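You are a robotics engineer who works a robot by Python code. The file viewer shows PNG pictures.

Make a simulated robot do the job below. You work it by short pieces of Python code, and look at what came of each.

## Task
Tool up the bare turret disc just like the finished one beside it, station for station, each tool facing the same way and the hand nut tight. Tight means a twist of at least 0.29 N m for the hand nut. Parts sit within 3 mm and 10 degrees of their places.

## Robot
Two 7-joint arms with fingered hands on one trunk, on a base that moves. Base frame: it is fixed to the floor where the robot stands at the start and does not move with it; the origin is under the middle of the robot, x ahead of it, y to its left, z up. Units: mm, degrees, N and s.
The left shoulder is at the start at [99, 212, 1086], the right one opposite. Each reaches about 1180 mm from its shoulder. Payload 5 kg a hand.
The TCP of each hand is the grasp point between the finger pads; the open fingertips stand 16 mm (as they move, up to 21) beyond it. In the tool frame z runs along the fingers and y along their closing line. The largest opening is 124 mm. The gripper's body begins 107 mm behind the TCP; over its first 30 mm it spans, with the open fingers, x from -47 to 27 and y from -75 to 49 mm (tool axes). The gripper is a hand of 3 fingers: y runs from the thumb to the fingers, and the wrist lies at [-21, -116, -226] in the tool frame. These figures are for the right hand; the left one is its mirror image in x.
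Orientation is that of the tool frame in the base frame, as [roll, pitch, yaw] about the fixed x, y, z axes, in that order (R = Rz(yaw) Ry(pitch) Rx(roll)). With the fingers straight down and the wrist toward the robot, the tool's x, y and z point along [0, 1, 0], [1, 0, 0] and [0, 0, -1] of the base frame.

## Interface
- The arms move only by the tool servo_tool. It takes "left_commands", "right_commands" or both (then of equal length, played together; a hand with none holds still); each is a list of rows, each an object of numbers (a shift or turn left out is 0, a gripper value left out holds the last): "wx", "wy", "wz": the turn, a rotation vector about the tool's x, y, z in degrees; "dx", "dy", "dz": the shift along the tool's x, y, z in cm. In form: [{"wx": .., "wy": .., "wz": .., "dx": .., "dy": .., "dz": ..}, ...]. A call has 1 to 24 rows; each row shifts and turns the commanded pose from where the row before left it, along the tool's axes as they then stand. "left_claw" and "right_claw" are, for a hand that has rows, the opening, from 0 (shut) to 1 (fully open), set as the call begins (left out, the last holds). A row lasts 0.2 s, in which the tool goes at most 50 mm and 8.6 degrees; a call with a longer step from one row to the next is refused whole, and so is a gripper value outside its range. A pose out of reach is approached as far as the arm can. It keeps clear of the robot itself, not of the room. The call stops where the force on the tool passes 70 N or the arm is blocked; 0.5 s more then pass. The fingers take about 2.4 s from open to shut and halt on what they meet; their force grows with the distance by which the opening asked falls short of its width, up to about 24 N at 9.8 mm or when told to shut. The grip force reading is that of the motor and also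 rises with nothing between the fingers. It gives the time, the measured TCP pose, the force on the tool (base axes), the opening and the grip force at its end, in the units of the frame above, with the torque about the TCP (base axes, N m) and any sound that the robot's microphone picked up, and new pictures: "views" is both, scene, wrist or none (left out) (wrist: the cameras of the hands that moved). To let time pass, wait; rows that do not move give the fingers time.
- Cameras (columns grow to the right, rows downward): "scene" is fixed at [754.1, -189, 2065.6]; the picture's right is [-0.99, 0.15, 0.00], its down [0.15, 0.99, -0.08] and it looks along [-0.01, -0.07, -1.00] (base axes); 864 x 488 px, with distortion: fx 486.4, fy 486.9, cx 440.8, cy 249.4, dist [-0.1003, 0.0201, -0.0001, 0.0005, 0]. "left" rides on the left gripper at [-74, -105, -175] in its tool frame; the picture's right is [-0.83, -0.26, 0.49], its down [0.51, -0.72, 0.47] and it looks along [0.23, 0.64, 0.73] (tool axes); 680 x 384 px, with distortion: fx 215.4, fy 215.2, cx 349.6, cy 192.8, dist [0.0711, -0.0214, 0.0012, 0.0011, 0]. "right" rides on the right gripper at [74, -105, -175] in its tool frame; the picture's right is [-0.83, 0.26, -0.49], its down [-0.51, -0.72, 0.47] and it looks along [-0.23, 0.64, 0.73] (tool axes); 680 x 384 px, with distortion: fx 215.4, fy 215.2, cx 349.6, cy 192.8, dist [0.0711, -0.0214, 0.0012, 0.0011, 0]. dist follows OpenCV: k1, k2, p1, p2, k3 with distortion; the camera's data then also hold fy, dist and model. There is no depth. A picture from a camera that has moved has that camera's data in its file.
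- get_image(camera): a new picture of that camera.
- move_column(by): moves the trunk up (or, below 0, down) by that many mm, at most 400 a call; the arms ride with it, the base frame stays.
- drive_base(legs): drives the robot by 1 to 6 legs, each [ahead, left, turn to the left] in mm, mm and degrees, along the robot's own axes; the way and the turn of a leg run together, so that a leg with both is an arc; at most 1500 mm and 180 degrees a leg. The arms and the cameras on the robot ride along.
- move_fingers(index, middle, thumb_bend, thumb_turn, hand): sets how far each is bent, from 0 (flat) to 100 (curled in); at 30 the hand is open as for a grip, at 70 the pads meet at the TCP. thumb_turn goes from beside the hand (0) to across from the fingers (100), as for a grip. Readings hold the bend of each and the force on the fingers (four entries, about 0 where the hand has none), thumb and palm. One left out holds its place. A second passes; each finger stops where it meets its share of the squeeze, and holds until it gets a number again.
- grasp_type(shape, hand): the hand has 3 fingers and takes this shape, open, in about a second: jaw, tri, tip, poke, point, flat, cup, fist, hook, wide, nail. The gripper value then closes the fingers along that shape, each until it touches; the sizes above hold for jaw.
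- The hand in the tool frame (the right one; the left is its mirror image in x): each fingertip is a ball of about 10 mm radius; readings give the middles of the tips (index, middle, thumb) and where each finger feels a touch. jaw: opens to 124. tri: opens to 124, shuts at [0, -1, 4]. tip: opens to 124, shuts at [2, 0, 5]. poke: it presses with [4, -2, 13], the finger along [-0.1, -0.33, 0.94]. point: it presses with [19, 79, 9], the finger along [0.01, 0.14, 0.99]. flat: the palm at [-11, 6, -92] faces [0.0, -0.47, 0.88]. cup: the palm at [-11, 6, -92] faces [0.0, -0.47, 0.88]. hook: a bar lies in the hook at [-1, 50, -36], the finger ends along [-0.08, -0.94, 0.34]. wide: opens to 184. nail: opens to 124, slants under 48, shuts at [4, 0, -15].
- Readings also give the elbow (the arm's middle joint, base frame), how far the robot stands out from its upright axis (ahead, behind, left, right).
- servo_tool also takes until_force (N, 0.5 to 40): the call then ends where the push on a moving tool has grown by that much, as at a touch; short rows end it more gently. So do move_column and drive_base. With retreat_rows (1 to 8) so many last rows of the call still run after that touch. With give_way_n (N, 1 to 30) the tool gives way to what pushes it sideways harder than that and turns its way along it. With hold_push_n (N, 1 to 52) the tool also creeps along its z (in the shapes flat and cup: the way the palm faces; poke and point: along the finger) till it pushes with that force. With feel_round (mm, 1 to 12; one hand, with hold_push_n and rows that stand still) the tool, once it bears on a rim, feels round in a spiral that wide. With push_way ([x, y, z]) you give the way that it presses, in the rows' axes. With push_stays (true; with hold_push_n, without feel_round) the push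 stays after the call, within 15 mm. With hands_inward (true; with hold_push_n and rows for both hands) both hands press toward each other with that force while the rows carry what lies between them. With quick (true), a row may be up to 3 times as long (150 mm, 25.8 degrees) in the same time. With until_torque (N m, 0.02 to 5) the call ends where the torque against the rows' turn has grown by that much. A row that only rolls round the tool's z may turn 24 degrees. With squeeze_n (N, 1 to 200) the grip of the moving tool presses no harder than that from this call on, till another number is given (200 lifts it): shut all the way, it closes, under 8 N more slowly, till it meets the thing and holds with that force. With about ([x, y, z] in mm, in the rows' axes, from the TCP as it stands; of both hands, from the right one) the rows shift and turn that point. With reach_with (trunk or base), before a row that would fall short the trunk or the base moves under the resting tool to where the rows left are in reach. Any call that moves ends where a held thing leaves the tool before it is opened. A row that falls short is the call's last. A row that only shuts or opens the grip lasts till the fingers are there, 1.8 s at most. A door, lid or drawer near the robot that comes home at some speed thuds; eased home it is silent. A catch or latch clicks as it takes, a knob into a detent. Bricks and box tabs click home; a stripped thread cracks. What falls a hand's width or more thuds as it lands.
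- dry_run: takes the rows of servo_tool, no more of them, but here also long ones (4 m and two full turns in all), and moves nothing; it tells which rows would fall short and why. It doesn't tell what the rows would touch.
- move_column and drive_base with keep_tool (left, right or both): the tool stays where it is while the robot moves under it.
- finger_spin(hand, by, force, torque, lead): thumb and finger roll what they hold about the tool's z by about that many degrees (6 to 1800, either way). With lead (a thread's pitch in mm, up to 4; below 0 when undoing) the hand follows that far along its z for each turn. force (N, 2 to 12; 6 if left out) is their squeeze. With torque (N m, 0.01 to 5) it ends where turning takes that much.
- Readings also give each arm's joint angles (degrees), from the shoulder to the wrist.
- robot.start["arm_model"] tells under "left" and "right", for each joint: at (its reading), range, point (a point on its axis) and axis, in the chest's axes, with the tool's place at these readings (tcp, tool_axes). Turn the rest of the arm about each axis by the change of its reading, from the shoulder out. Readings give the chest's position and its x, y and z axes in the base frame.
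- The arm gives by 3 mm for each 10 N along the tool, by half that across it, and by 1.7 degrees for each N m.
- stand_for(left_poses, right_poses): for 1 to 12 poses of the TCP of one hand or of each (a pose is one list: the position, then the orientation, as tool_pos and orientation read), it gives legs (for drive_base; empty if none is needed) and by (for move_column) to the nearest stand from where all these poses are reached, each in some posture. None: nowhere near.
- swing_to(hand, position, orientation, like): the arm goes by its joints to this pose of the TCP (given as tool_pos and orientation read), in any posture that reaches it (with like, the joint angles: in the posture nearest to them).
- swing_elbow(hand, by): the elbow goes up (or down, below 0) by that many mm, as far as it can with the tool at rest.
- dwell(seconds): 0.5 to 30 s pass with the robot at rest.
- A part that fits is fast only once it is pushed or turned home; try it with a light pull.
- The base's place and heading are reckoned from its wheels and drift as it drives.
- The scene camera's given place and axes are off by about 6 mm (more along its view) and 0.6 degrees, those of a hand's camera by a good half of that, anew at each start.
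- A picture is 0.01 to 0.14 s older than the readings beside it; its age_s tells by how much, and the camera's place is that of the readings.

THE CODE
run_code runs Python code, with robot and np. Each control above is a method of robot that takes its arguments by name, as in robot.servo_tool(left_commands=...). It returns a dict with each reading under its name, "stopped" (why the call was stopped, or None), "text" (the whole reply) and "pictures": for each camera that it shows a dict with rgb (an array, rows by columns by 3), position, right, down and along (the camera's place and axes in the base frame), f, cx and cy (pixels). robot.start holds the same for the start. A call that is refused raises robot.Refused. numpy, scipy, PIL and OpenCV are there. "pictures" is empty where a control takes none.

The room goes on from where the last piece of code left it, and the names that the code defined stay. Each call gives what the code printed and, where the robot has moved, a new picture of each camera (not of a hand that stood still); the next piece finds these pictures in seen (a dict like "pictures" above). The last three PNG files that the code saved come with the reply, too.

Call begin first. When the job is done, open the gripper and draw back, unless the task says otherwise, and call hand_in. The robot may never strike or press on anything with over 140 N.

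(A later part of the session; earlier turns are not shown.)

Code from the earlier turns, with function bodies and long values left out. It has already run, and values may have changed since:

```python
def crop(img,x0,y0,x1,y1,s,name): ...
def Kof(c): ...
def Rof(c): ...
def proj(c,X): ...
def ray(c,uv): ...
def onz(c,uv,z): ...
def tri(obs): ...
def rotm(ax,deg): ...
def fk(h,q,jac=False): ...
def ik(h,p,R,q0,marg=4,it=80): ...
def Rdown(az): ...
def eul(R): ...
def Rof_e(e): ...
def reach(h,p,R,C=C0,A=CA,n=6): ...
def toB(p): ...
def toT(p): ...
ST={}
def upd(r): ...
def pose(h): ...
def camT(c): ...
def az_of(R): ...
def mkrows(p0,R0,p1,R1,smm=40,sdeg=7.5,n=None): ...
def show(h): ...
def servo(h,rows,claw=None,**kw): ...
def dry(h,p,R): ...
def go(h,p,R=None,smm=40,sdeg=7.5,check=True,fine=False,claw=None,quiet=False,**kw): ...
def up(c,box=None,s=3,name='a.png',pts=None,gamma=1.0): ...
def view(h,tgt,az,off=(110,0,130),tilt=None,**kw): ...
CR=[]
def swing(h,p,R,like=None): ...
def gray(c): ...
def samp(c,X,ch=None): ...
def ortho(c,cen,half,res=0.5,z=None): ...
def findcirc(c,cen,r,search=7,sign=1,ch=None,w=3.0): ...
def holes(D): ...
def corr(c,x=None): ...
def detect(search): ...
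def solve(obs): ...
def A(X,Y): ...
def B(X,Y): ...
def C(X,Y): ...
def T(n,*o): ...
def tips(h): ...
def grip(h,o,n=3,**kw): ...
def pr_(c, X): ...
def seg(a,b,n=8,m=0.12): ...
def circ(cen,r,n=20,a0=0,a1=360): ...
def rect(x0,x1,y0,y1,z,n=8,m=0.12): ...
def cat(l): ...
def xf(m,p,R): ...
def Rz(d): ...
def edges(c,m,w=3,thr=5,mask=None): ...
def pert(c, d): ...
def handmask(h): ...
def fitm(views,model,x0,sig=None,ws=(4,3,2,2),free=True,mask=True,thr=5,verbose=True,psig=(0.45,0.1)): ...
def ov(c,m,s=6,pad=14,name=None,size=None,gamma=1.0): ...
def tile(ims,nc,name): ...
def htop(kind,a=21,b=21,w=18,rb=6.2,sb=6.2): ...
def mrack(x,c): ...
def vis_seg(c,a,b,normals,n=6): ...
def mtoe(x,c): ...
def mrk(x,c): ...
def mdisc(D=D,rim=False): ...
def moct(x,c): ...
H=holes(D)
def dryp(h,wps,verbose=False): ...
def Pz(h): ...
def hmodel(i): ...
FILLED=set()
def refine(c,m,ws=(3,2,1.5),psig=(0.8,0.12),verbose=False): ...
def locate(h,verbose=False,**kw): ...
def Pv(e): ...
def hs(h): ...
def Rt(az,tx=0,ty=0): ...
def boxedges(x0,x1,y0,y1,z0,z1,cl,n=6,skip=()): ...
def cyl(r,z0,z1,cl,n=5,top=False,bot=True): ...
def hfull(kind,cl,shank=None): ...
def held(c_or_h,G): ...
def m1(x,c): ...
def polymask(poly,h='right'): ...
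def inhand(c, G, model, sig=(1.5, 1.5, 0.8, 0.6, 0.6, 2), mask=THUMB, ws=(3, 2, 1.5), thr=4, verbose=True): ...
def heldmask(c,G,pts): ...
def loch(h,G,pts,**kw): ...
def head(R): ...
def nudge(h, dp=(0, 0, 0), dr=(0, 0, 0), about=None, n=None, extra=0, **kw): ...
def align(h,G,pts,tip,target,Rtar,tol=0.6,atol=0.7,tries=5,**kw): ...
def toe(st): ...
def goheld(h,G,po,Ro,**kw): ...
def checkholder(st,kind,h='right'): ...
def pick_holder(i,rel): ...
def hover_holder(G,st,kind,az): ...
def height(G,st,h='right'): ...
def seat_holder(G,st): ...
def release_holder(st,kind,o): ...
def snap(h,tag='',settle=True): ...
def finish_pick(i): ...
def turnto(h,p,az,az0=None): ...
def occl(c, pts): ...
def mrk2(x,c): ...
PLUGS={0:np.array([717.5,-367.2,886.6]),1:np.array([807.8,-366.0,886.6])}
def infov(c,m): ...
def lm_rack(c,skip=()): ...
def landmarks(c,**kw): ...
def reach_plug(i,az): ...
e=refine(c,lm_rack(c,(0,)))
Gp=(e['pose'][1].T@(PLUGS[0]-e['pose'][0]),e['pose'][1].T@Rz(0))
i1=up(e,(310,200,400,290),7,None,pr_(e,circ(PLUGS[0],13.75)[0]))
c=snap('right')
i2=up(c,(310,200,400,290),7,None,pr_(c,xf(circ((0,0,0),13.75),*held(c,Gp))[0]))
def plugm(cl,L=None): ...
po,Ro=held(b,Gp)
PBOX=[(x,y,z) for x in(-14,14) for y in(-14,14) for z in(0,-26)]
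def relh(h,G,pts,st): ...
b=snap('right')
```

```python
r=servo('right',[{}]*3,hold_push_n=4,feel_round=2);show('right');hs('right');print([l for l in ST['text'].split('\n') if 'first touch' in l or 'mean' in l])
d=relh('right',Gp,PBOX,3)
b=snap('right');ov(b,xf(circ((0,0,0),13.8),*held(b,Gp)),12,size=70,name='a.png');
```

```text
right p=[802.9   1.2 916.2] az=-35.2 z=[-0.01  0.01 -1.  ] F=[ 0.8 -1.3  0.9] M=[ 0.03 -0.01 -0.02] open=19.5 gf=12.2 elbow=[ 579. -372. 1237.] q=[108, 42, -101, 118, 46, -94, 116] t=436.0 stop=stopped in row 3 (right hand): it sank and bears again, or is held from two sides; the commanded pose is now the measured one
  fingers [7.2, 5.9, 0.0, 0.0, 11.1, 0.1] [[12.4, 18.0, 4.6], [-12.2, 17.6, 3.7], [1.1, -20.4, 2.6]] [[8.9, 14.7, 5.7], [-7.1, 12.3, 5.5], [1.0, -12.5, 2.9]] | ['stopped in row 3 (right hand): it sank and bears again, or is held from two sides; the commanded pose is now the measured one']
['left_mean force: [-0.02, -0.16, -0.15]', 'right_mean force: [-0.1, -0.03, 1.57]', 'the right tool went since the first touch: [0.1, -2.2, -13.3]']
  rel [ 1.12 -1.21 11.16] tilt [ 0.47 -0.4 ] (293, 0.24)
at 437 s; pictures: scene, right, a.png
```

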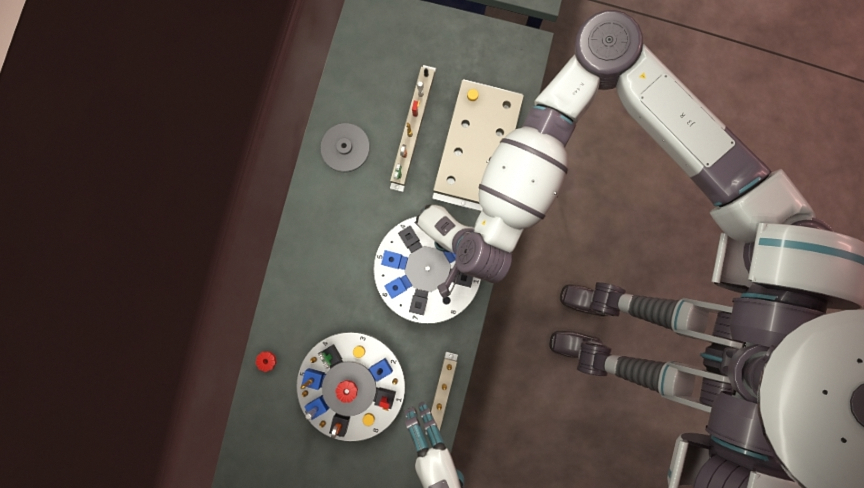

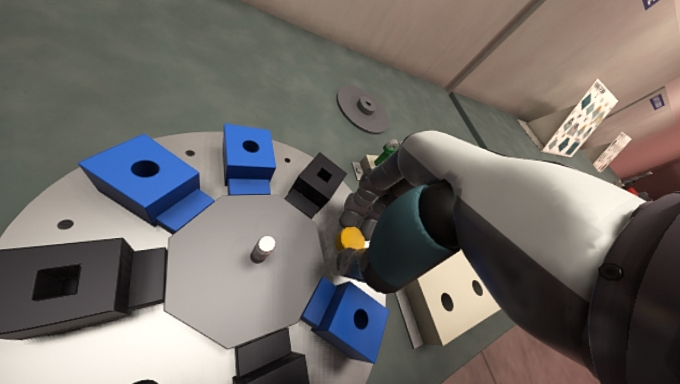

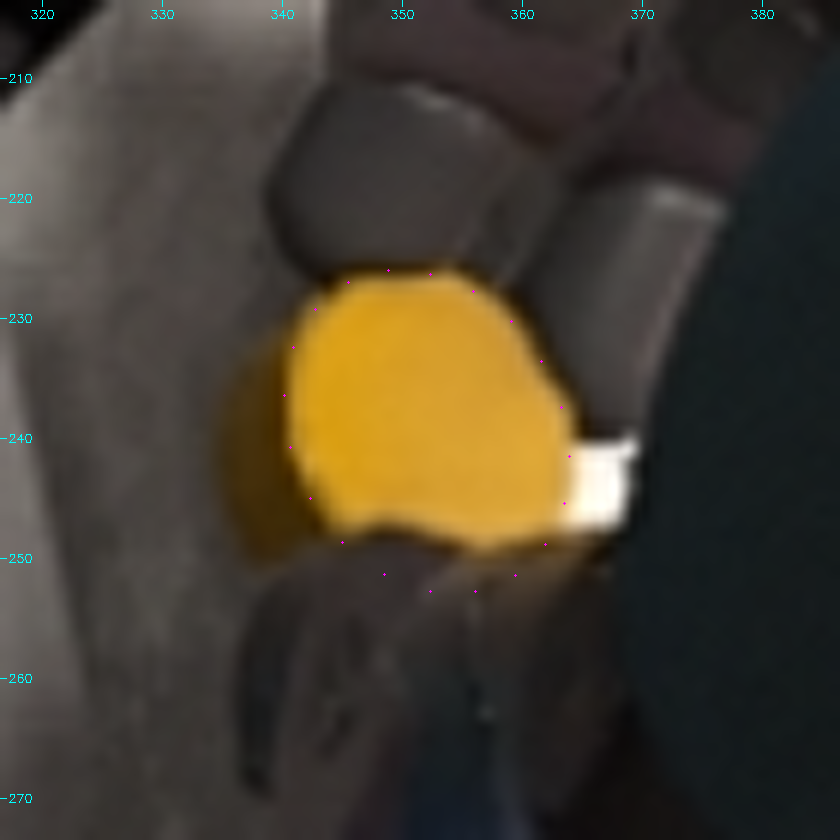

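```python
grip('right',0.27,n=4);hs('right')
r=nudge('right',(0,0,45),n=9,until_force=4);show('right')
go('right',[H[3][0],H[3][1]-30,1000],-35);FILLED.add(3)
c=snap('right');e=refine(c,landmarks(c));ov(e,circ(H[3]+[0,0,12.3],13.8),10,size=60,name='b.png')
go('right',[808,-300,1000],30)
e=reach_plug(1,80)
up(e,(300,190,400,290),8,'a.png',pr_(e,circ(PLUGS[1],13.75)[0]));
```

```text
fingers [0.3, 0.0, 0.0, 0.0, 7.9, 0.0] [[12.2, 26.1, 4.8], [-11.4, 25.8, 4.6], [0.4, -27.7, 3.8]] [None, None, [1.9, -50.9, -17.0]] | []
right p=[803.2   0.8 959.7] az=-35.2 z=[-0.01  0.01 -1.  ] F=[-0.3 -0.6 -0.6] M=[ 0.03  0.01 -0.02] open=34.2 gf=0.1 elbow=[ 580. -374. 1259.] q=[111, 42, -99, 119, 50, -96, 115] t=441.2 stop=None
right p=[ 803.8  -28.1 1001.8] az=-35.2 z=[ 0.    0.01 -1.  ] F=[-0.3 -0.2  0.2] M=[-0.    0.03  0.02] open=34.2 gf=0.0 elbow=[ 560. -400. 1280.] q=[114, 46, -98, 121, 52, -97, 112] t=442.2 stop=None
right p=[ 810.4 -301.7  999.2] az=30.0 z=[ 0.01  0.   -1.  ] F=[ 0.7 -0.9 -0.6] M=[-0.   -0.04  0.01] open=34.2 gf=0.1 elbow=[ 316. -549. 1281.] q=[115, 81, -100, 108, 90, -45, -3] t=444.9 stop=None
right p=[ 806.9 -366.5  952. ] az=80.3 z=[-0.01  0.   -1.  ] F=[1.2 0.3 0.6] M=[-0.01  0.01 -0.01] open=34.2 gf=0.0 elbow=[ 377. -529. 1264.] q=[107, 73, -95, 82, 127, -69, -80] t=447.0 stop=None
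  hover err [0.55 0.09 0.31] (89, 0.13)
right p=[ 806.8 -365.8  891.7] az=80.0 z=[ 0. -0. -1.] F=[-0.3  0.7 -0.7] M=[-0.03  0.01 -0.01] open=37.9 gf=0.1 elbow=[ 388. -523. 1247.] q=[104, 72, -98, 81, 129, -64, -84] t=452.0 stop=stopped in row 10 (right hand): the force on the tool changed by as much as was asked; the commanded pose now lies on the row's line, as far along as the tool got
  fingers [0.0, 0.1, 0.0, 0.1, 0.4, 0.0] [[13.0, 28.6, 5.4], [-12.4, 28.7, 5.2], [-0.1, -30.2, 4.2]] [None, None, [1.9, -50.9, -17.0]] | ["stopped in row 10 (right hand): the force on the tool changed by as much as was asked; the commanded pose now lies on the row's line, as far along as the tool got"]
[ 806.44 -366.54  891.     80.05    0.11    0.04]
at 452 s; pictures: scene, right, b.png, a.png
```

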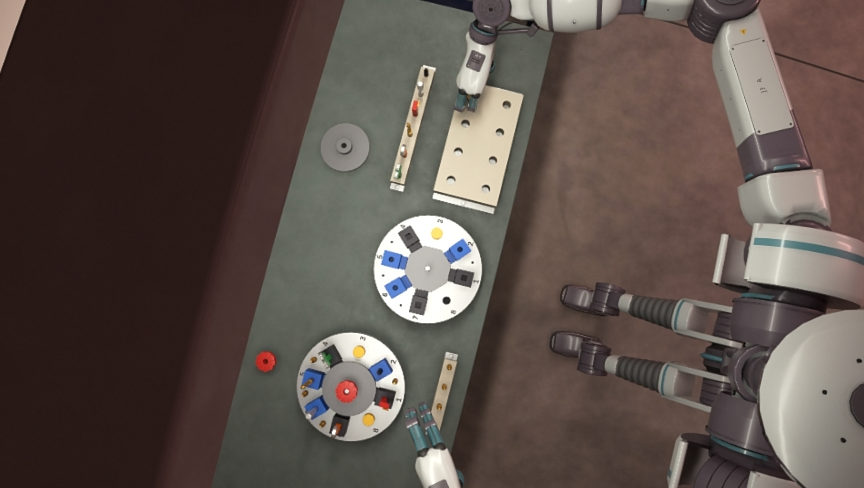

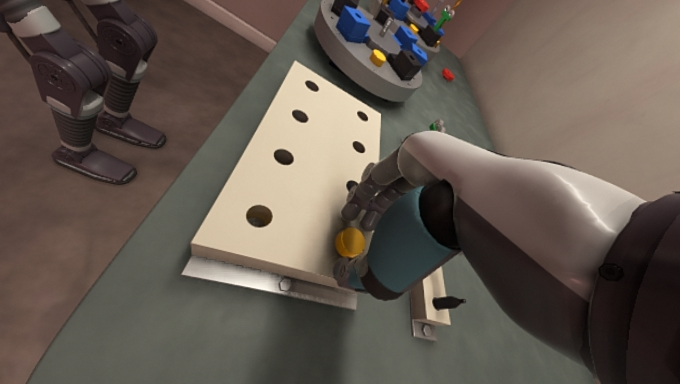

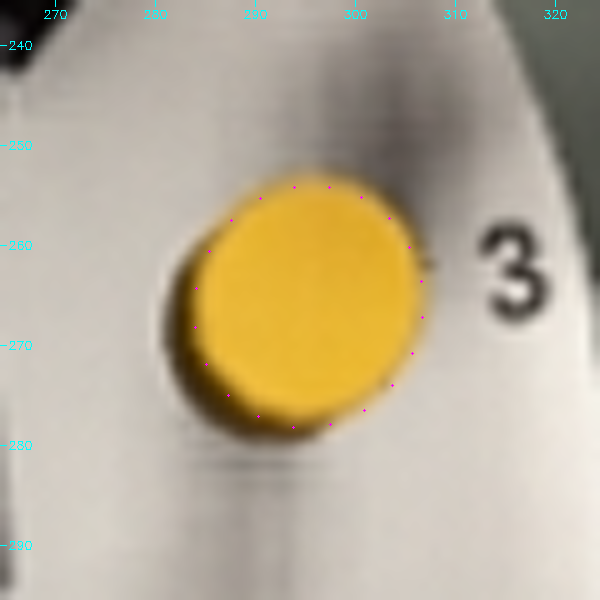

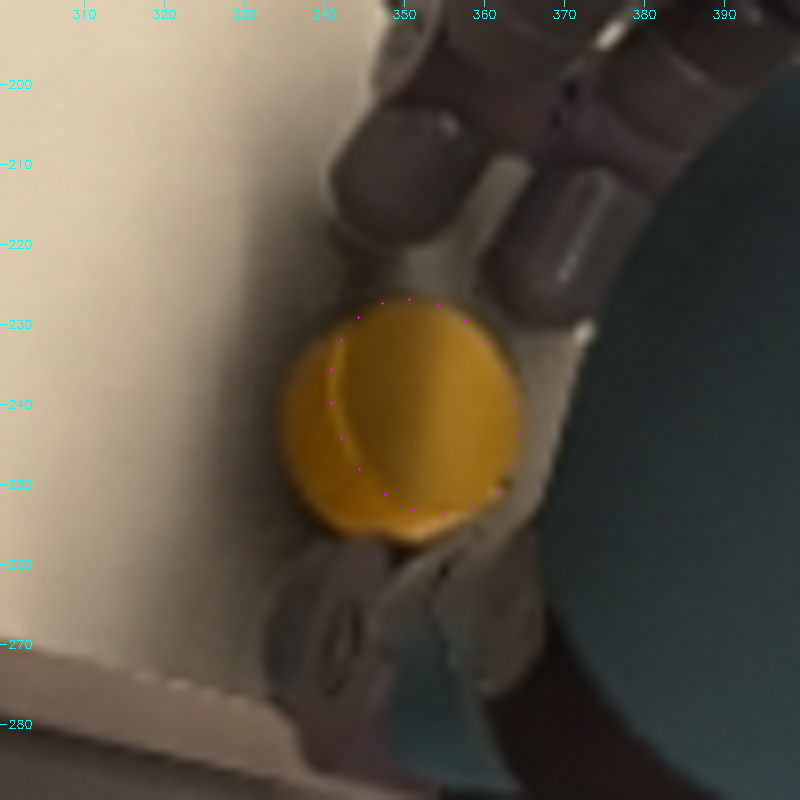

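```python
grip('right',0.0,n=6,squeeze_n=12);show('right');hs('right')
r=servo('right',[{'dz':-0.2}]*8,until_force=8);show('right');hs('right')
Gp=(e['pose'][1].T@(PLUGS[1]-e['pose'][0]),e['pose'][1].T@Rz(0));print(Gp[0])
r=servo('right',[{'dz':-0.3}]*8,until_force=8);PLUGS[1]=None
go('right',[807,-366,1000],smm=20)
turnto('right',[H[8][0],H[8][1],1000],100)
goheld('right',Gp,H[8]+[0,0,60],Rz(20),smm=15)
goheld('right',Gp,H[8]+[0,0,12.5+13+5],Rz(20),smm=8);hs('right')
b=snap('right')
PM=polymask([(334,300),(335,258),(343,246),(362,246),(369,225),(385,200),(680,150),(680,384)])|polymask([(338,200),(341,229),(356,230),(366,242),(380,200)])
Gp2,m=inhand(b,Gp,lambda cl:plugm(cl),sig=(1,1,.4,.5,.5,.01),mask=PM);print(Gp2[0])
ov(b,m,12,size=70,name='a.png');
```

```text
right p=[ 806.9 -365.9  891.4] az=80.0 z=[ 0.  0. -1.] F=[0.1 0.3 0.3] M=[-0.02  0.02  0.  ] open=21.8 gf=12.0 elbow=[ 388. -523. 1247.] q=[104, 72, -98, 81, 129, -64, -84] t=454.4 stop=None
  fingers [4.2, 5.3, 0.0, 0.0, 9.8, 0.0] [[11.9, 17.9, 4.5], [-13.0, 17.6, 4.6], [1.0, -21.4, 3.1]] [[8.0, 12.2, 4.3], [-9.2, 11.5, 3.9], [0.1, -12.5, 2.8]] | []
right p=[ 808.2 -365.4  907.3] az=80.0 z=[ 0. -0. -1.] F=[ 0.   0.  -0.6] M=[-0.04  0.04 -0.01] open=21.4 gf=12.2 elbow=[ 382. -523. 1250.] q=[105, 72, -97, 81, 128, -65, -83] t=456.4 stop=None
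  fingers [4.1, 5.4, 0.0, 0.1, 9.6, 0.0] [[11.9, 17.9, 4.5], [-12.6, 17.6, 5.4], [0.6, -21.2, 2.9]] [[8.3, 12.0, 3.5], [-8.7, 12.6, 4.9], [-0.2, -12.6, 3.0]] | []
[-1.24  0.76  4.4 ]
right p=[ 804.7 -364.2 1000.3] az=80.0 z=[ 0. -0. -1.] F=[ 0.4 -0.1 -0.2] M=[0.   0.   0.02] open=21.4 gf=12.1 elbow=[ 370. -533. 1277.] q=[113, 74, -97, 84, 127, -72, -77] t=459.7 stop=None
right p=[741.8 148.8 999.6] az=100.0 z=[ 0.  0. -1.] F=[-1.3 -0.2 -0.1] M=[-0.   -0.02 -0.02] open=19.7 gf=12.0 elbow=[ 594. -356. 1282.] q=[113, 40, -98, 108, 111, -52, -40] t=463.8 stop=None
right p=[739.7 151.3 964.2] az=100.0 z=[ 0.  0. -1.] F=[0.2 0.2 0.2] M=[-0.03 -0.02  0.  ] open=20.0 gf=11.7 elbow=[ 595. -354. 1268.] q=[112, 40, -100, 107, 109, -50, -41] t=465.0 stop=None
right p=[737.7 147.5 935.8] az=100.0 z=[ 0.  0. -1.] F=[-0.1  0.4 -0.6] M=[ 0.03 -0.01 -0.03] open=20.0 gf=11.5 elbow=[ 593. -355. 1248.] q=[109, 40, -100, 107, 108, -49, -42] t=466.2 stop=None
  fingers [6.2, 6.2, 0.0, 0.0, 9.9, 0.1] [[11.4, 16.8, 5.1], [-12.6, 17.6, 5.4], [0.6, -21.2, 2.9]] [[7.6, 11.8, 5.0], [-8.6, 12.5, 4.9], [-0.2, -13.0, 2.9]] | []
fit [-0.79 -0.22 -0.02  0.02 -0.06  0.  ] sd [0.33 0.67 0.39 0.5  0.49 0.01] n 8 med|r| 0.32
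[-2.03  0.55  4.38]
at 467 s; pictures: scene, right, a.png
```

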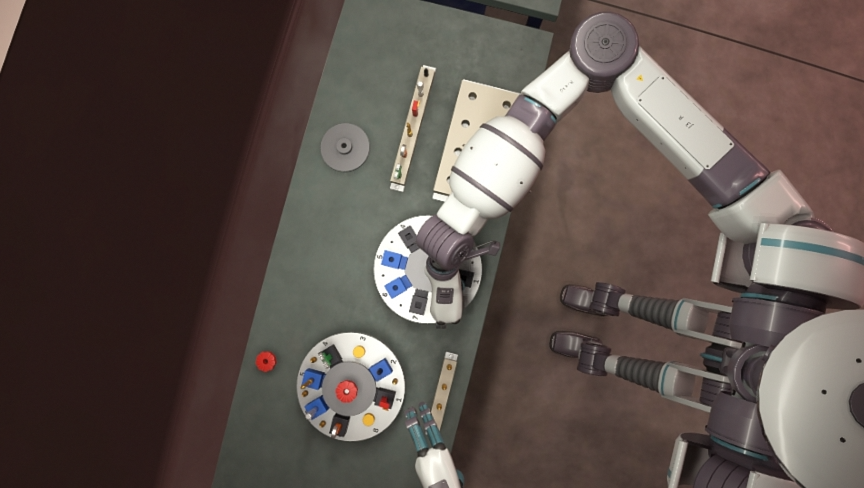

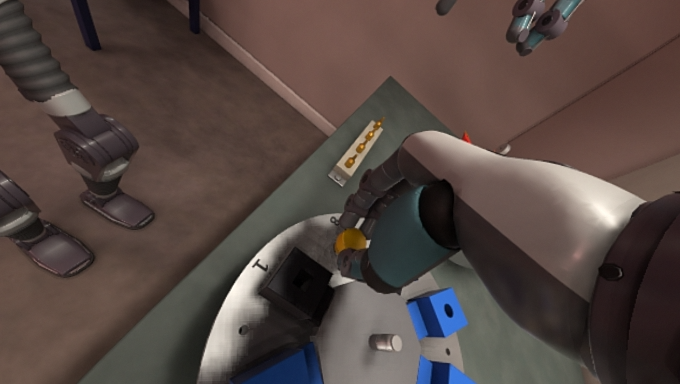

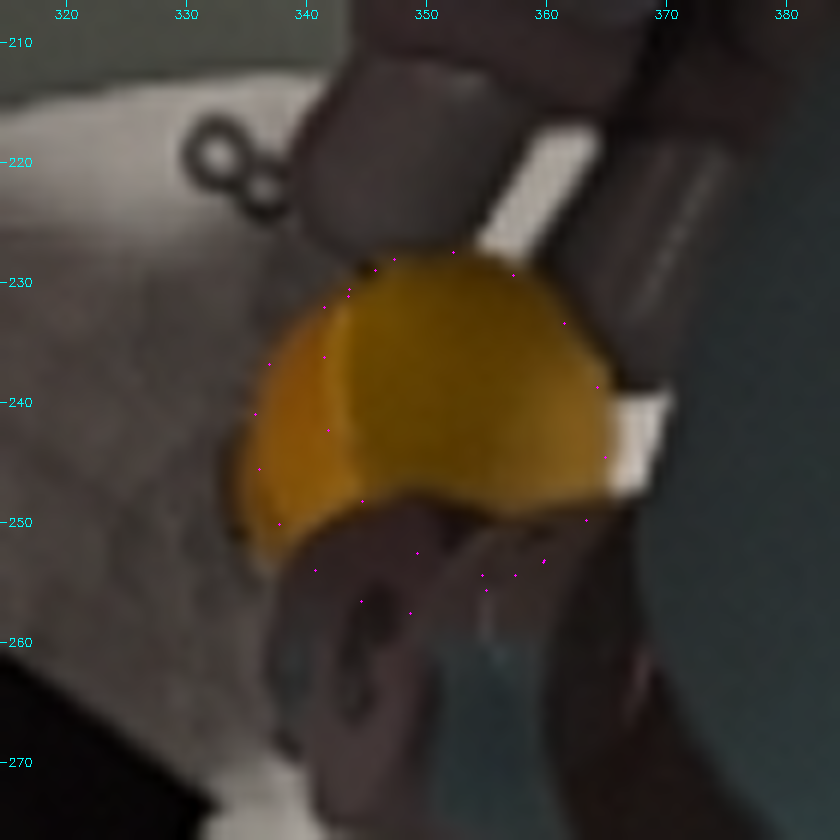

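```python
Gp=(Gp2[0]*.7+Gp[0]*.3,Gp[1])
align('right',Gp,PBOX,(0,0,-25.5),H[8]+[0,0,3.5],Rz(20),tol=0.6,tries=6,atol=1)
r=servo('right',[{'dz':0.1}]*21,until_force=3);show('right');hs('right')
d=relh('right',Gp,PBOX,8)
if d[2]>14:
    r=servo('right',[{}]*3,hold_push_n=4,feel_round=2);show('right');hs('right');print([l for l in ST['text'].split('\n') if 'first touch' in l])
    d=relh('right',Gp,PBOX,8)
if d[2]<13.5:
    grip('right',0.25,n=4);hs('right')
    r=nudge('right',(0,0,45),n=9,until_force=4);show('right')
    if not r['stopped']:
        go('right',[H[8][0]+30,H[8][1]-20,1000],90);FILLED.add(8)
        c=snap('right');e=refine(c,landmarks(c));ov(e,circ(H[8]+[0,0,12.3],13.8),10,size=60,name='b.png')
```

```text
align 0 err [ 1.1   2.13 -1.33] rot [-0.01  0.01 -0.03] (126, 0.16)
  align 1 err [-0.32 -0.14 -0.37] rot [ 0.07 -0.01 -0.05] (127, 0.17)
right p=[739.8 149.7 920.6] az=100.0 z=[ 0.  0. -1.] F=[ 0.1  1.3 -0.1] M=[0.03 0.02 0.01] open=20.3 gf=12.1 elbow=[ 592. -355. 1242.] q=[109, 39, -101, 106, 107, -48, -43] t=472.0 stop=stopped in row 16 (right hand): the force on the tool changed by as much as was asked; the commanded pose now lies on the row's line, as far along as the tool got
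  fingers [6.4, 6.4, 0.0, 0.0, 9.6, 0.0] [[11.9, 18.6, 5.3], [-12.6, 17.6, 5.4], [0.6, -21.2, 2.9]] [[6.6, 12.5, 5.3], [-9.1, 11.9, 4.9], [-0.3, -12.9, 2.7]] | ["stopped in row 16 (right hand): the force on the tool changed by as much as was asked; the commanded pose now lies on the row's line, as far along as the tool got"]
  rel [ 0.26  0.09 15.67] tilt [ 0.07 -0.08] (128, 0.16)
right p=[739.3 150.1 916.8] az=100.0 z=[ 0.  0. -1.] F=[0.7 0.8 1.5] M=[ 0.05 -0.03  0.  ] open=21.1 gf=12.5 elbow=[ 593. -356. 1226.] q=[106, 39, -98, 106, 105, -49, -42] t=490.3 stop=None
  fingers [5.7, 6.8, 0.1, 0.0, 10.1, 0.0] [[11.9, 17.3, 3.6], [-12.6, 17.6, 5.4], [0.6, -21.2, 2.9]] [[6.5, 12.0, 4.5], [-10.0, 11.8, 5.3], [-1.3, -13.1, 3.7]] | []
['the right tool went since the first touch: [0.1, 0.2, 0.7]']
  rel [ 0.46  0.19 10.94] tilt [0.06 0.02] (128, 0.17)
  fingers [0.0, 0.1, 0.0, 0.0, 0.1, 0.0] [[12.1, 25.0, 5.4], [-13.0, 25.2, 5.5], [-0.1, -26.2, 2.6]] [[7.1, 12.1, 4.0], [-10.3, 12.0, 4.6], [-0.4, -13.1, 3.1]] | []
right p=[737.4 150.2 960.7] az=100.0 z=[ 0.  0. -1.] F=[0.1 0.6 0.3] M=[ 0.02 -0.01 -0.02] open=30.9 gf=0.0 elbow=[ 594. -356. 1248.] q=[109, 40, -96, 107, 107, -52, -40] t=494.8 stop=None
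right p=[771.8 128.1 997.6] az=90.2 z=[-0.01 -0.   -1.  ] F=[0.6 1.2 0.1] M=[ 0.03 -0.01  0.01] open=30.9 gf=0.0 elbow=[ 580. -374. 1273.] q=[113, 42, -96, 107, 107, -51, -32] t=495.6 stop=None
at 496 s; pictures: scene, right, b.png
```

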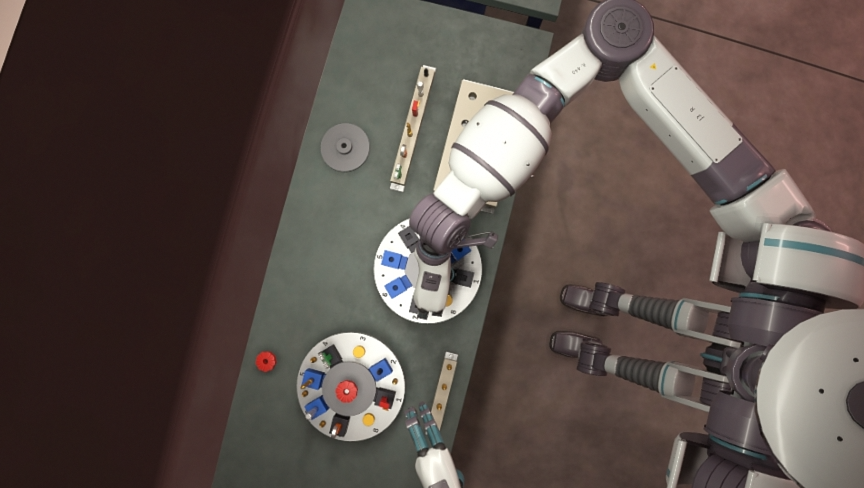

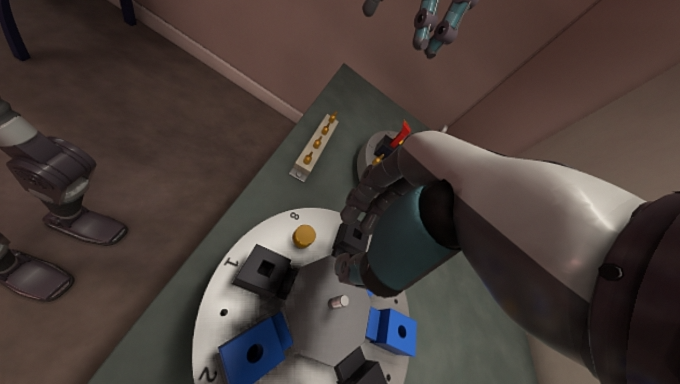

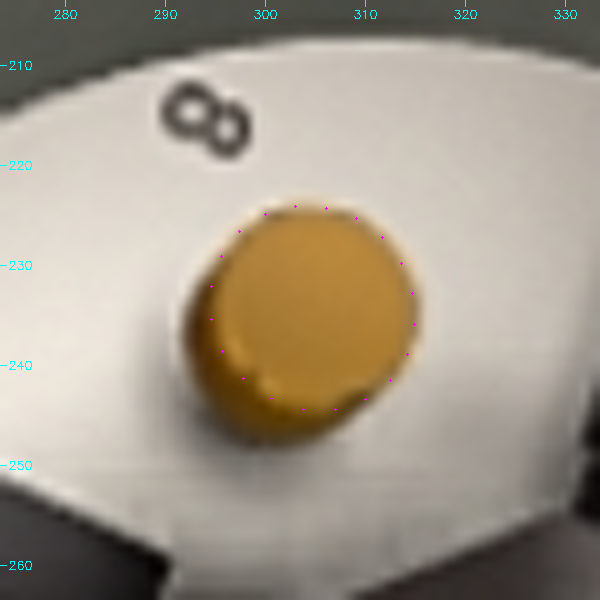

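```python
go('right',[780,-100,1050],45);go('right',[780,-280,1060],10)
upd(robot.grasp_type(shape='tip',hand='left'));grip('left',0.25)
NZ=[]
go('left',[690,420,1040],-10)
for tgt,az,off,tilt in [((695,380,875),0,(95,0,60),None),((695,330,875),0,(95,0,60),None),((695,360,875),-40,(80,-20,70),None),((695,380,875),30,(90,20,60),None),((695,380,875),10,(60,60,50),(-20,0,0))]:
    try: NZ.append(view('left',tgt,az,off,tilt))
    except RuntimeError as e: print(az,e)
tile([c['rgb'][:,300:] for c in NZ],3,'a.png')
```

```text
right p=[ 780.7  -98.2 1051.7] az=45.0 z=[ 0.01 -0.   -1.  ] F=[-0.1  0.2 -0.3] M=[-0.04  0.03  0.  ] open=30.9 gf=0.1 elbow=[ 405. -517. 1303.] q=[123, 69, -101, 120, 87, -49, 8] t=498.0 stop=None
right p=[ 778.2 -280.8 1059.4] az=9.9 z=[-0.01  0.01 -1.  ] F=[ 0.6  0.  -0.2] M=[ 0.01 -0.02 -0.01] open=30.9 gf=0.1 elbow=[ 294. -557. 1285.] q=[121, 84, -97, 119, 73, -57, 32] t=499.5 stop=None
left p=[ 690.   420.5 1040.9] az=-9.9 z=[ 0. -0. -1.] F=[ 0.1 -0.5  0.1] M=[-0.01 -0.01  0.04] open=31.3 gf=0.0 elbow=[ 303.  803. 1313.] q=[134, 79, -116, 136, 59, -60, 56] t=504.6 stop=None
left p=[696.6 475.9 934. ] az=-0.5 z=[-0.01 -0.   -1.  ] F=[ 0.9 -0.2  0. ] M=[0.03 0.01 0.01] open=31.3 gf=0.0 elbow=[ 292.  804. 1290.] q=[124, 80, -121, 132, 43, -54, 67] t=505.8 stop=None
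left p=[692.7 424.4 935.6] az=0.1 z=[ 0.    0.01 -1.  ] F=[ 0.2 -0.2  1.1] M=[-0.03 -0.   -0.01] open=31.3 gf=0.2 elbow=[ 338.  791. 1292.] q=[121, 74, -118, 134, 39, -60, 76] t=507.3 stop=None
left p=[760.7 409.5 947.2] az=-39.8 z=[ 0.  0. -1.] F=[ 0.4  0.1 -1.1] M=[ 0.04  0.02 -0.06] open=31.3 gf=0.1 elbow=[ 376.  778. 1320.] q=[128, 69, -122, 118, 78, -35, 12] t=509.6 stop=None
left p=[632.8 449.4 934.3] az=30.1 z=[ 0.   -0.01 -1.  ] F=[-0.1 -0.2  0.1] M=[-0.01  0.02  0.01] open=31.1 gf=0.0 elbow=[ 336.  795. 1286.] q=[119, 74, -119, 143, 35, -83, 107] t=512.7 stop=None
10 dry: left hand would fall short: row 3, 6, 7, 8, 9, 11, 12 (row 3: joint 4 at its end (1 is at the shoulder); short by 4.0 mm and 2.0 degrees; the last pose is in reach with the trunk moved by 50.0 mm; with reach_with the robot looks for a place from which the rows are in reach)
left fingertips at the last pose, as now bent (base frame): [[752.0, 152.0, 905.0], [708.0, 176.0, 954.0], [705.0, 163.0, 890.0]]
at 513 s; pictures: scene, right, left, a.png
```

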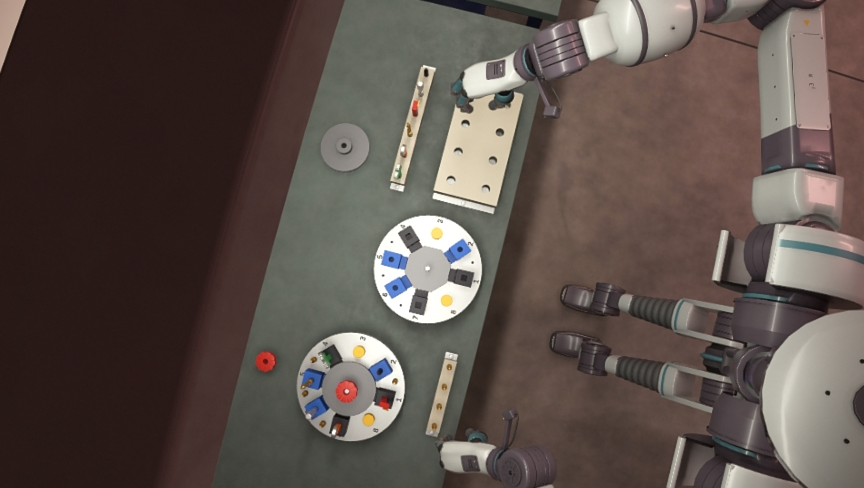

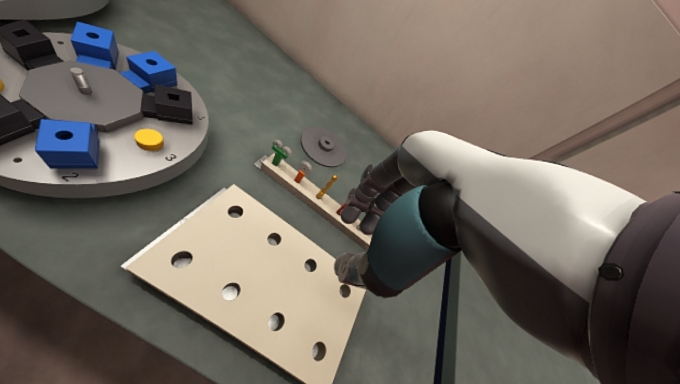

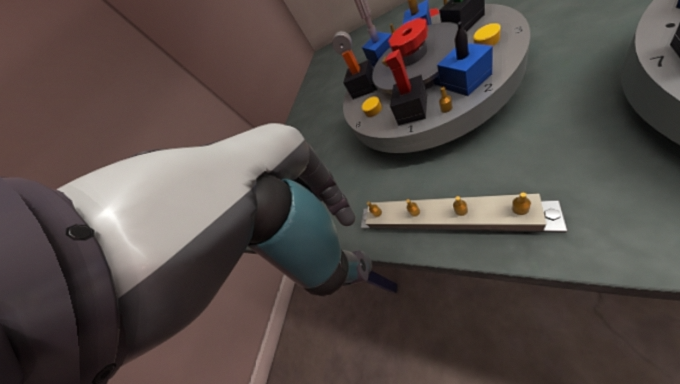

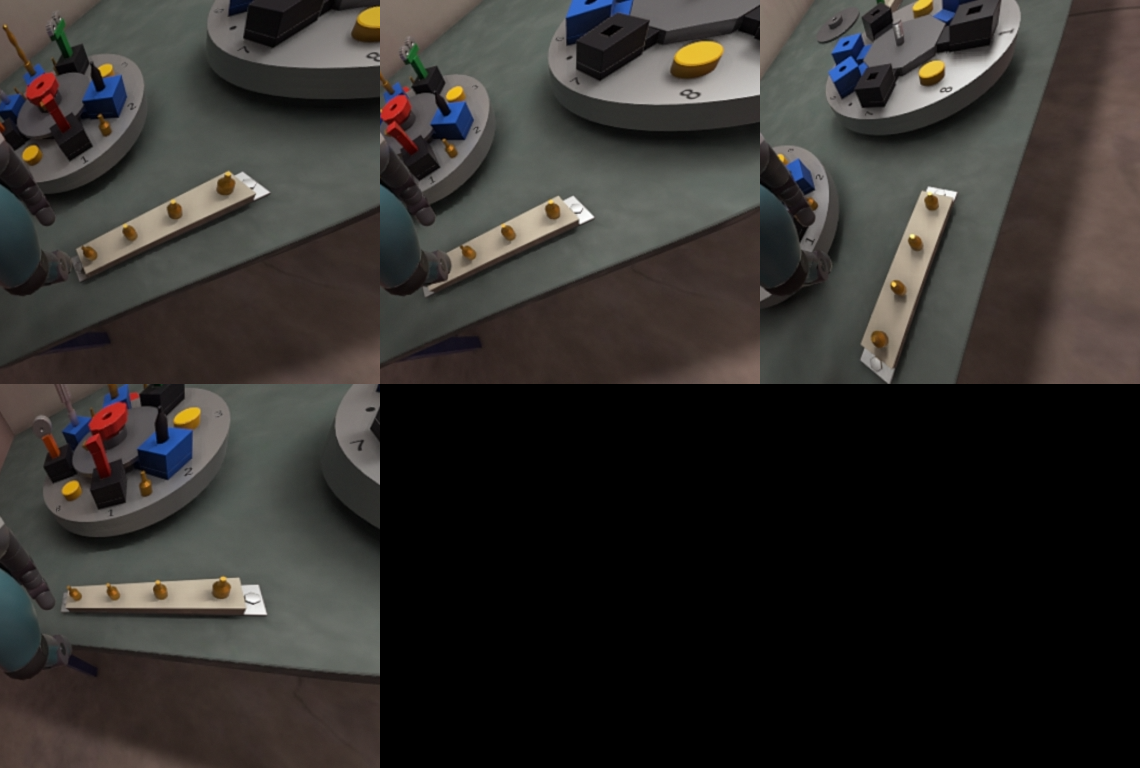

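```python
tile([up(NZ[0],(380,160,580,290),6,None),up(NZ[3],(360,170,570,240),6,None)],1,'a.png')
tile([up(NZ[2],(390,170,510,384),5,None),up(CR[4],(0,0,90,130),8,None)],2,'b.png')
```

```text
at 513 s; pictures: a.png, b.png
```

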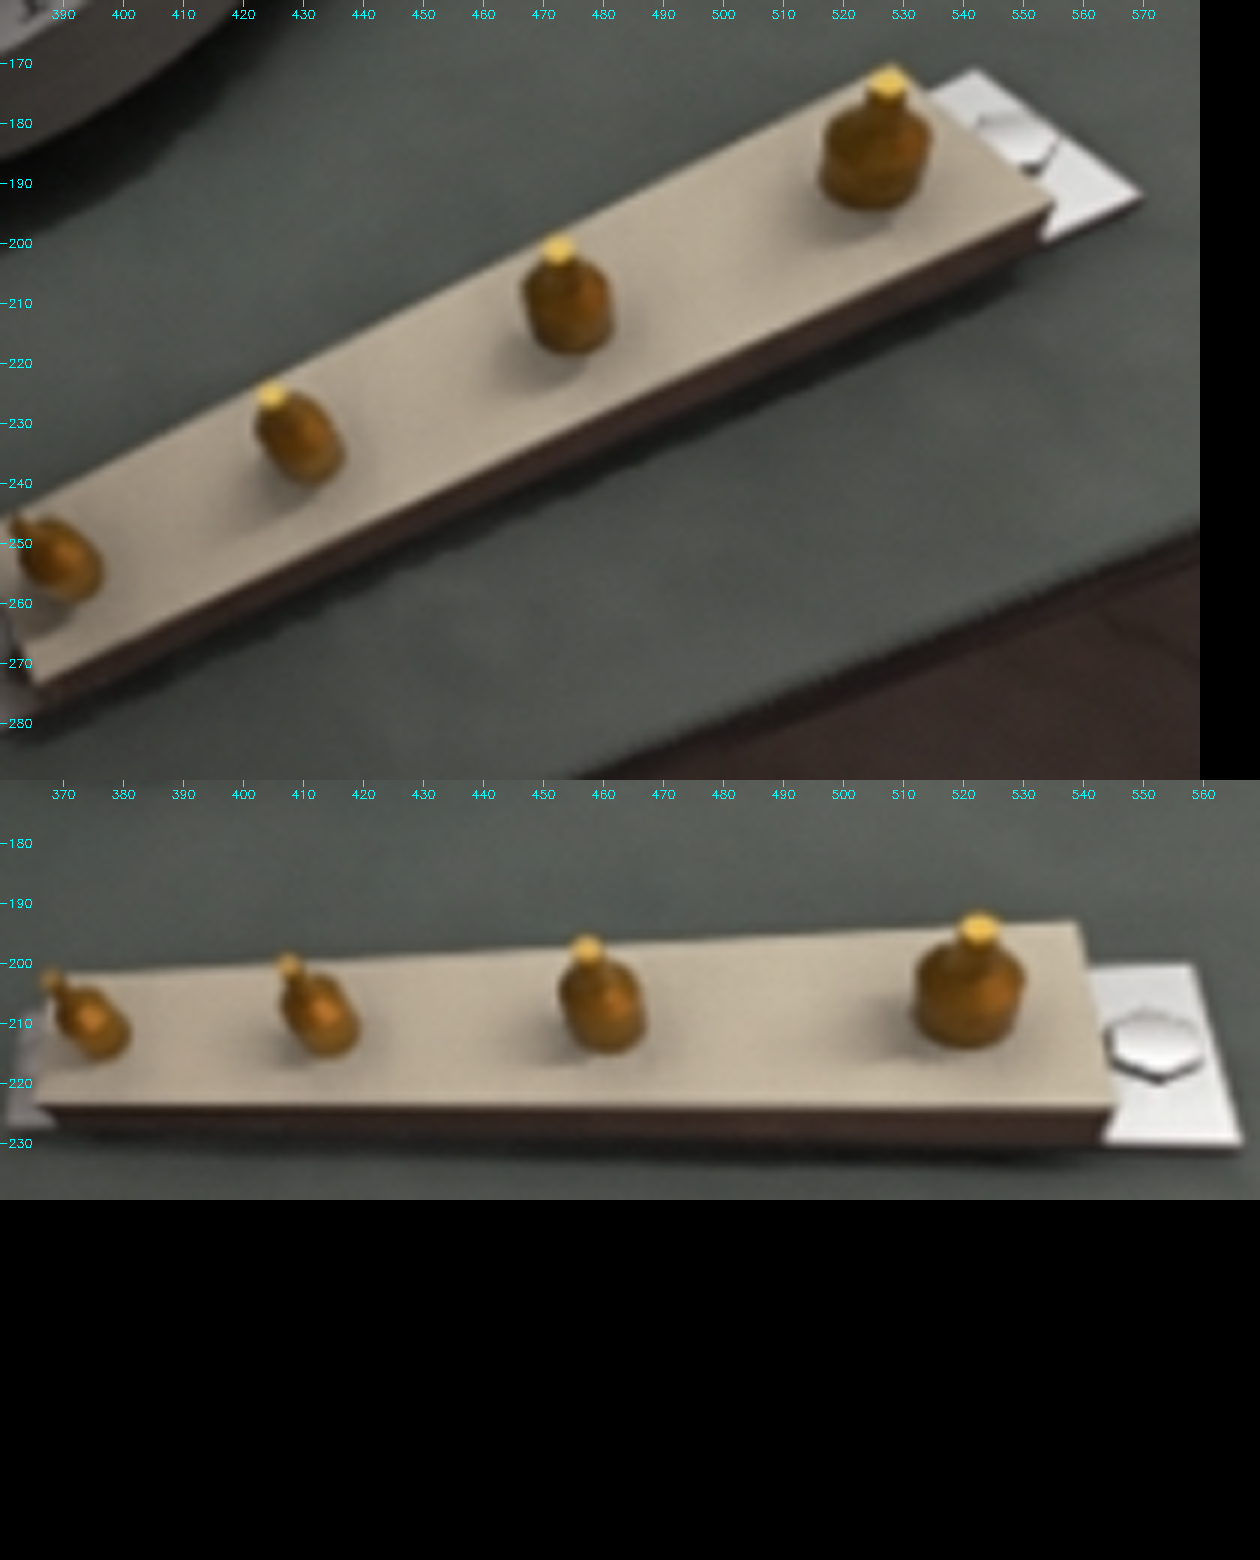

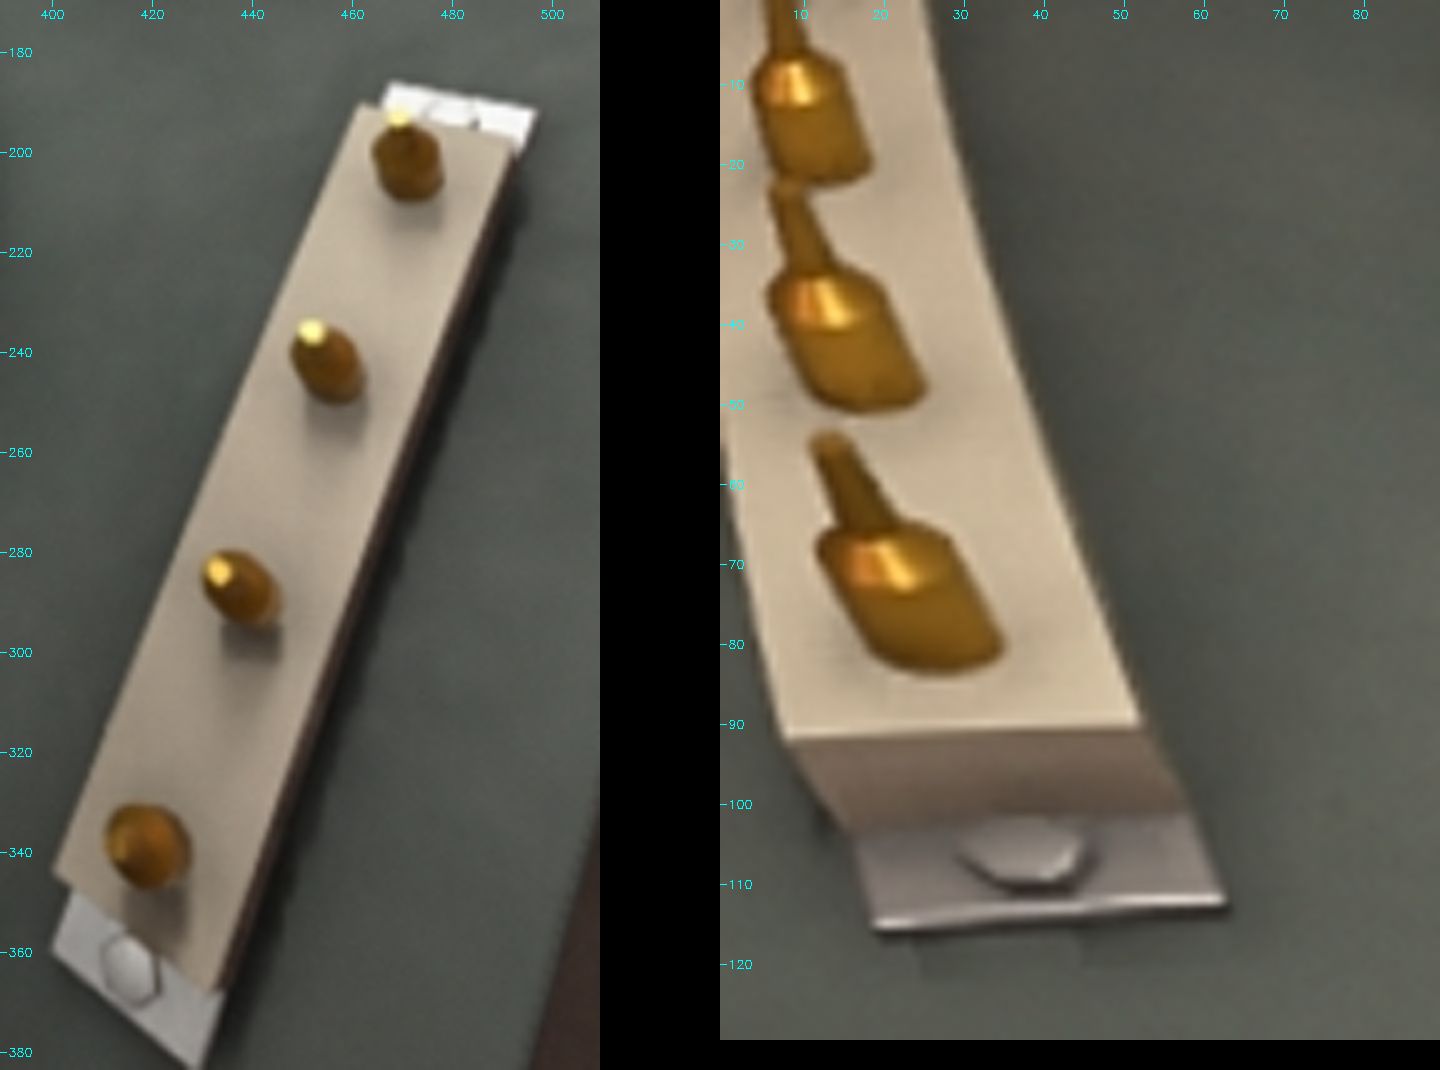

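```python
def P0(X,Y):return (NZ[0],np.array([380+X/6-.42,160+Y/6-.42]))
def P3(X,Y):return (NZ[3],np.array([360+X/6-.42,170+(Y-780)/6-.42]))
def P2(X,Y):return (NZ[2],np.array([390+X/5-.4,170+Y/5-.4]))
c4=corr(CR[4])
def P4(X,Y):return (c4,np.array([(X-720)/8-.44,Y/8-.44]))
t0_=T('tip0',P0(887,83),P3(978,929),P2(399,119),P4(829,441))
t1_=T('tip1',P0(559,249),P3(587,949),P2(311,331),P4(787,186))
t2_=T('tip2',P0(271,396),P3(289,965),P2(219,571))
T('far right',P0(892,63),P3(1076,922),P2(361,103),P4(1140,722))
T('near right',P0(1055,202),P3(1117,1104),P2(513,143),P4(785,738))
T('near left',P0(35,684),P3(35,1102),P2(219,994))
```

```text
tip0 [692.1 308.2 889.5] 2.2
tip1 [691.8 358.2 889.3] 1.9
tip2 [690.7 408.3 890.5] 1.7
far right [708. 292. 860.] 2.0
near right [676.6 292.3 858.9] 1.7
near left [673.2 472.4 862.5] 1.7
at 513 s; pictures: none, as the robot has not moved
```

```python
def nozm(cl,r=7,hb=13,ht=30,rt=2.3,rs=2.9,zs=18,pin=None,bot=True):
    l=[cyl(r,0,hb,cl,4,bot=bot),circ((0,0,ht),rt,8)]
    a=np.degrees(np.arctan2(cl[1],cl[0]))
    if np.hypot(cl[0],cl[1])>0.45*cl[2]:
        for s in(-90,90):l.append(seg(Rz(a+s)@[rs,0,zs+4],Rz(a+s)@[rt,0,ht],3))
    if pin:l.append(cyl(pin[0],-pin[1],-pin[1]*.5,cl,3))
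    return cat(l)
def mnz(x,c):
    u,v,z,t,r,hb,ht,rt,hw,hl=x[:10];R=Rz(t);o=np.array([u,v,z]);l=[xf(rect(-hw,hw,-hl,hl,0,12),o,R)]
    for k in range(4):
        p=o+R@[0,-75+50*k,0]+[x[10+2*k],x[11+2*k],0]
        l.append(xf(nozm(c['position']-(np.array([692,308+50*k,859.])),r,hb,ht,rt),p,np.eye(3)))
    return cat(l)
c4['pose']=(c4['pose'][0],c4['pose'][1])
xn,cs=fitm(NZ+[c4],mnz,[691.3,383,859.5,.6,7,13,30,2.3,16,91]+[0]*8,sig=[9]*10+[.4]*8,ws=(3,2,1.5),psig=(.8,.12))
tile([up(cs[0],(380,160,580,290),6,None,pr_(cs[0],mnz(xn,cs[0])[0])),up(cs[4],(0,0,90,130),6,None,pr_(cs[4],mnz(xn,cs[4])[0]))],2,'a.png')
NP={k:xn[:3]+Rz(xn[3])@[0,-75+50*k,0]+[xn[10+2*k],xn[11+2*k],0] for k in range(4)};print(NP)
```

```text
fit [690.93 382.89 860.16   0.62   6.3   13.12  30.09   1.94  16.05  90.96   0.06  -0.01   0.04   0.11   0.03   0.13   0.06   0.01] sd [0.42 0.41 0.68 0.1  0.05 8.99 0.22 0.06 0.07 0.23 0.14 0.21 0.11 0.14 0.13 0.14 0.18 0.21] n 653 med|r| 0.1
{0: array([691.8 , 307.89, 860.16]), 1: array([691.24, 358.01, 860.16]), 2: array([690.69, 408.02, 860.16]), 3: array([690.18, 457.9 , 860.16])}
at 513 s; pictures: none, as the robot has not moved
```

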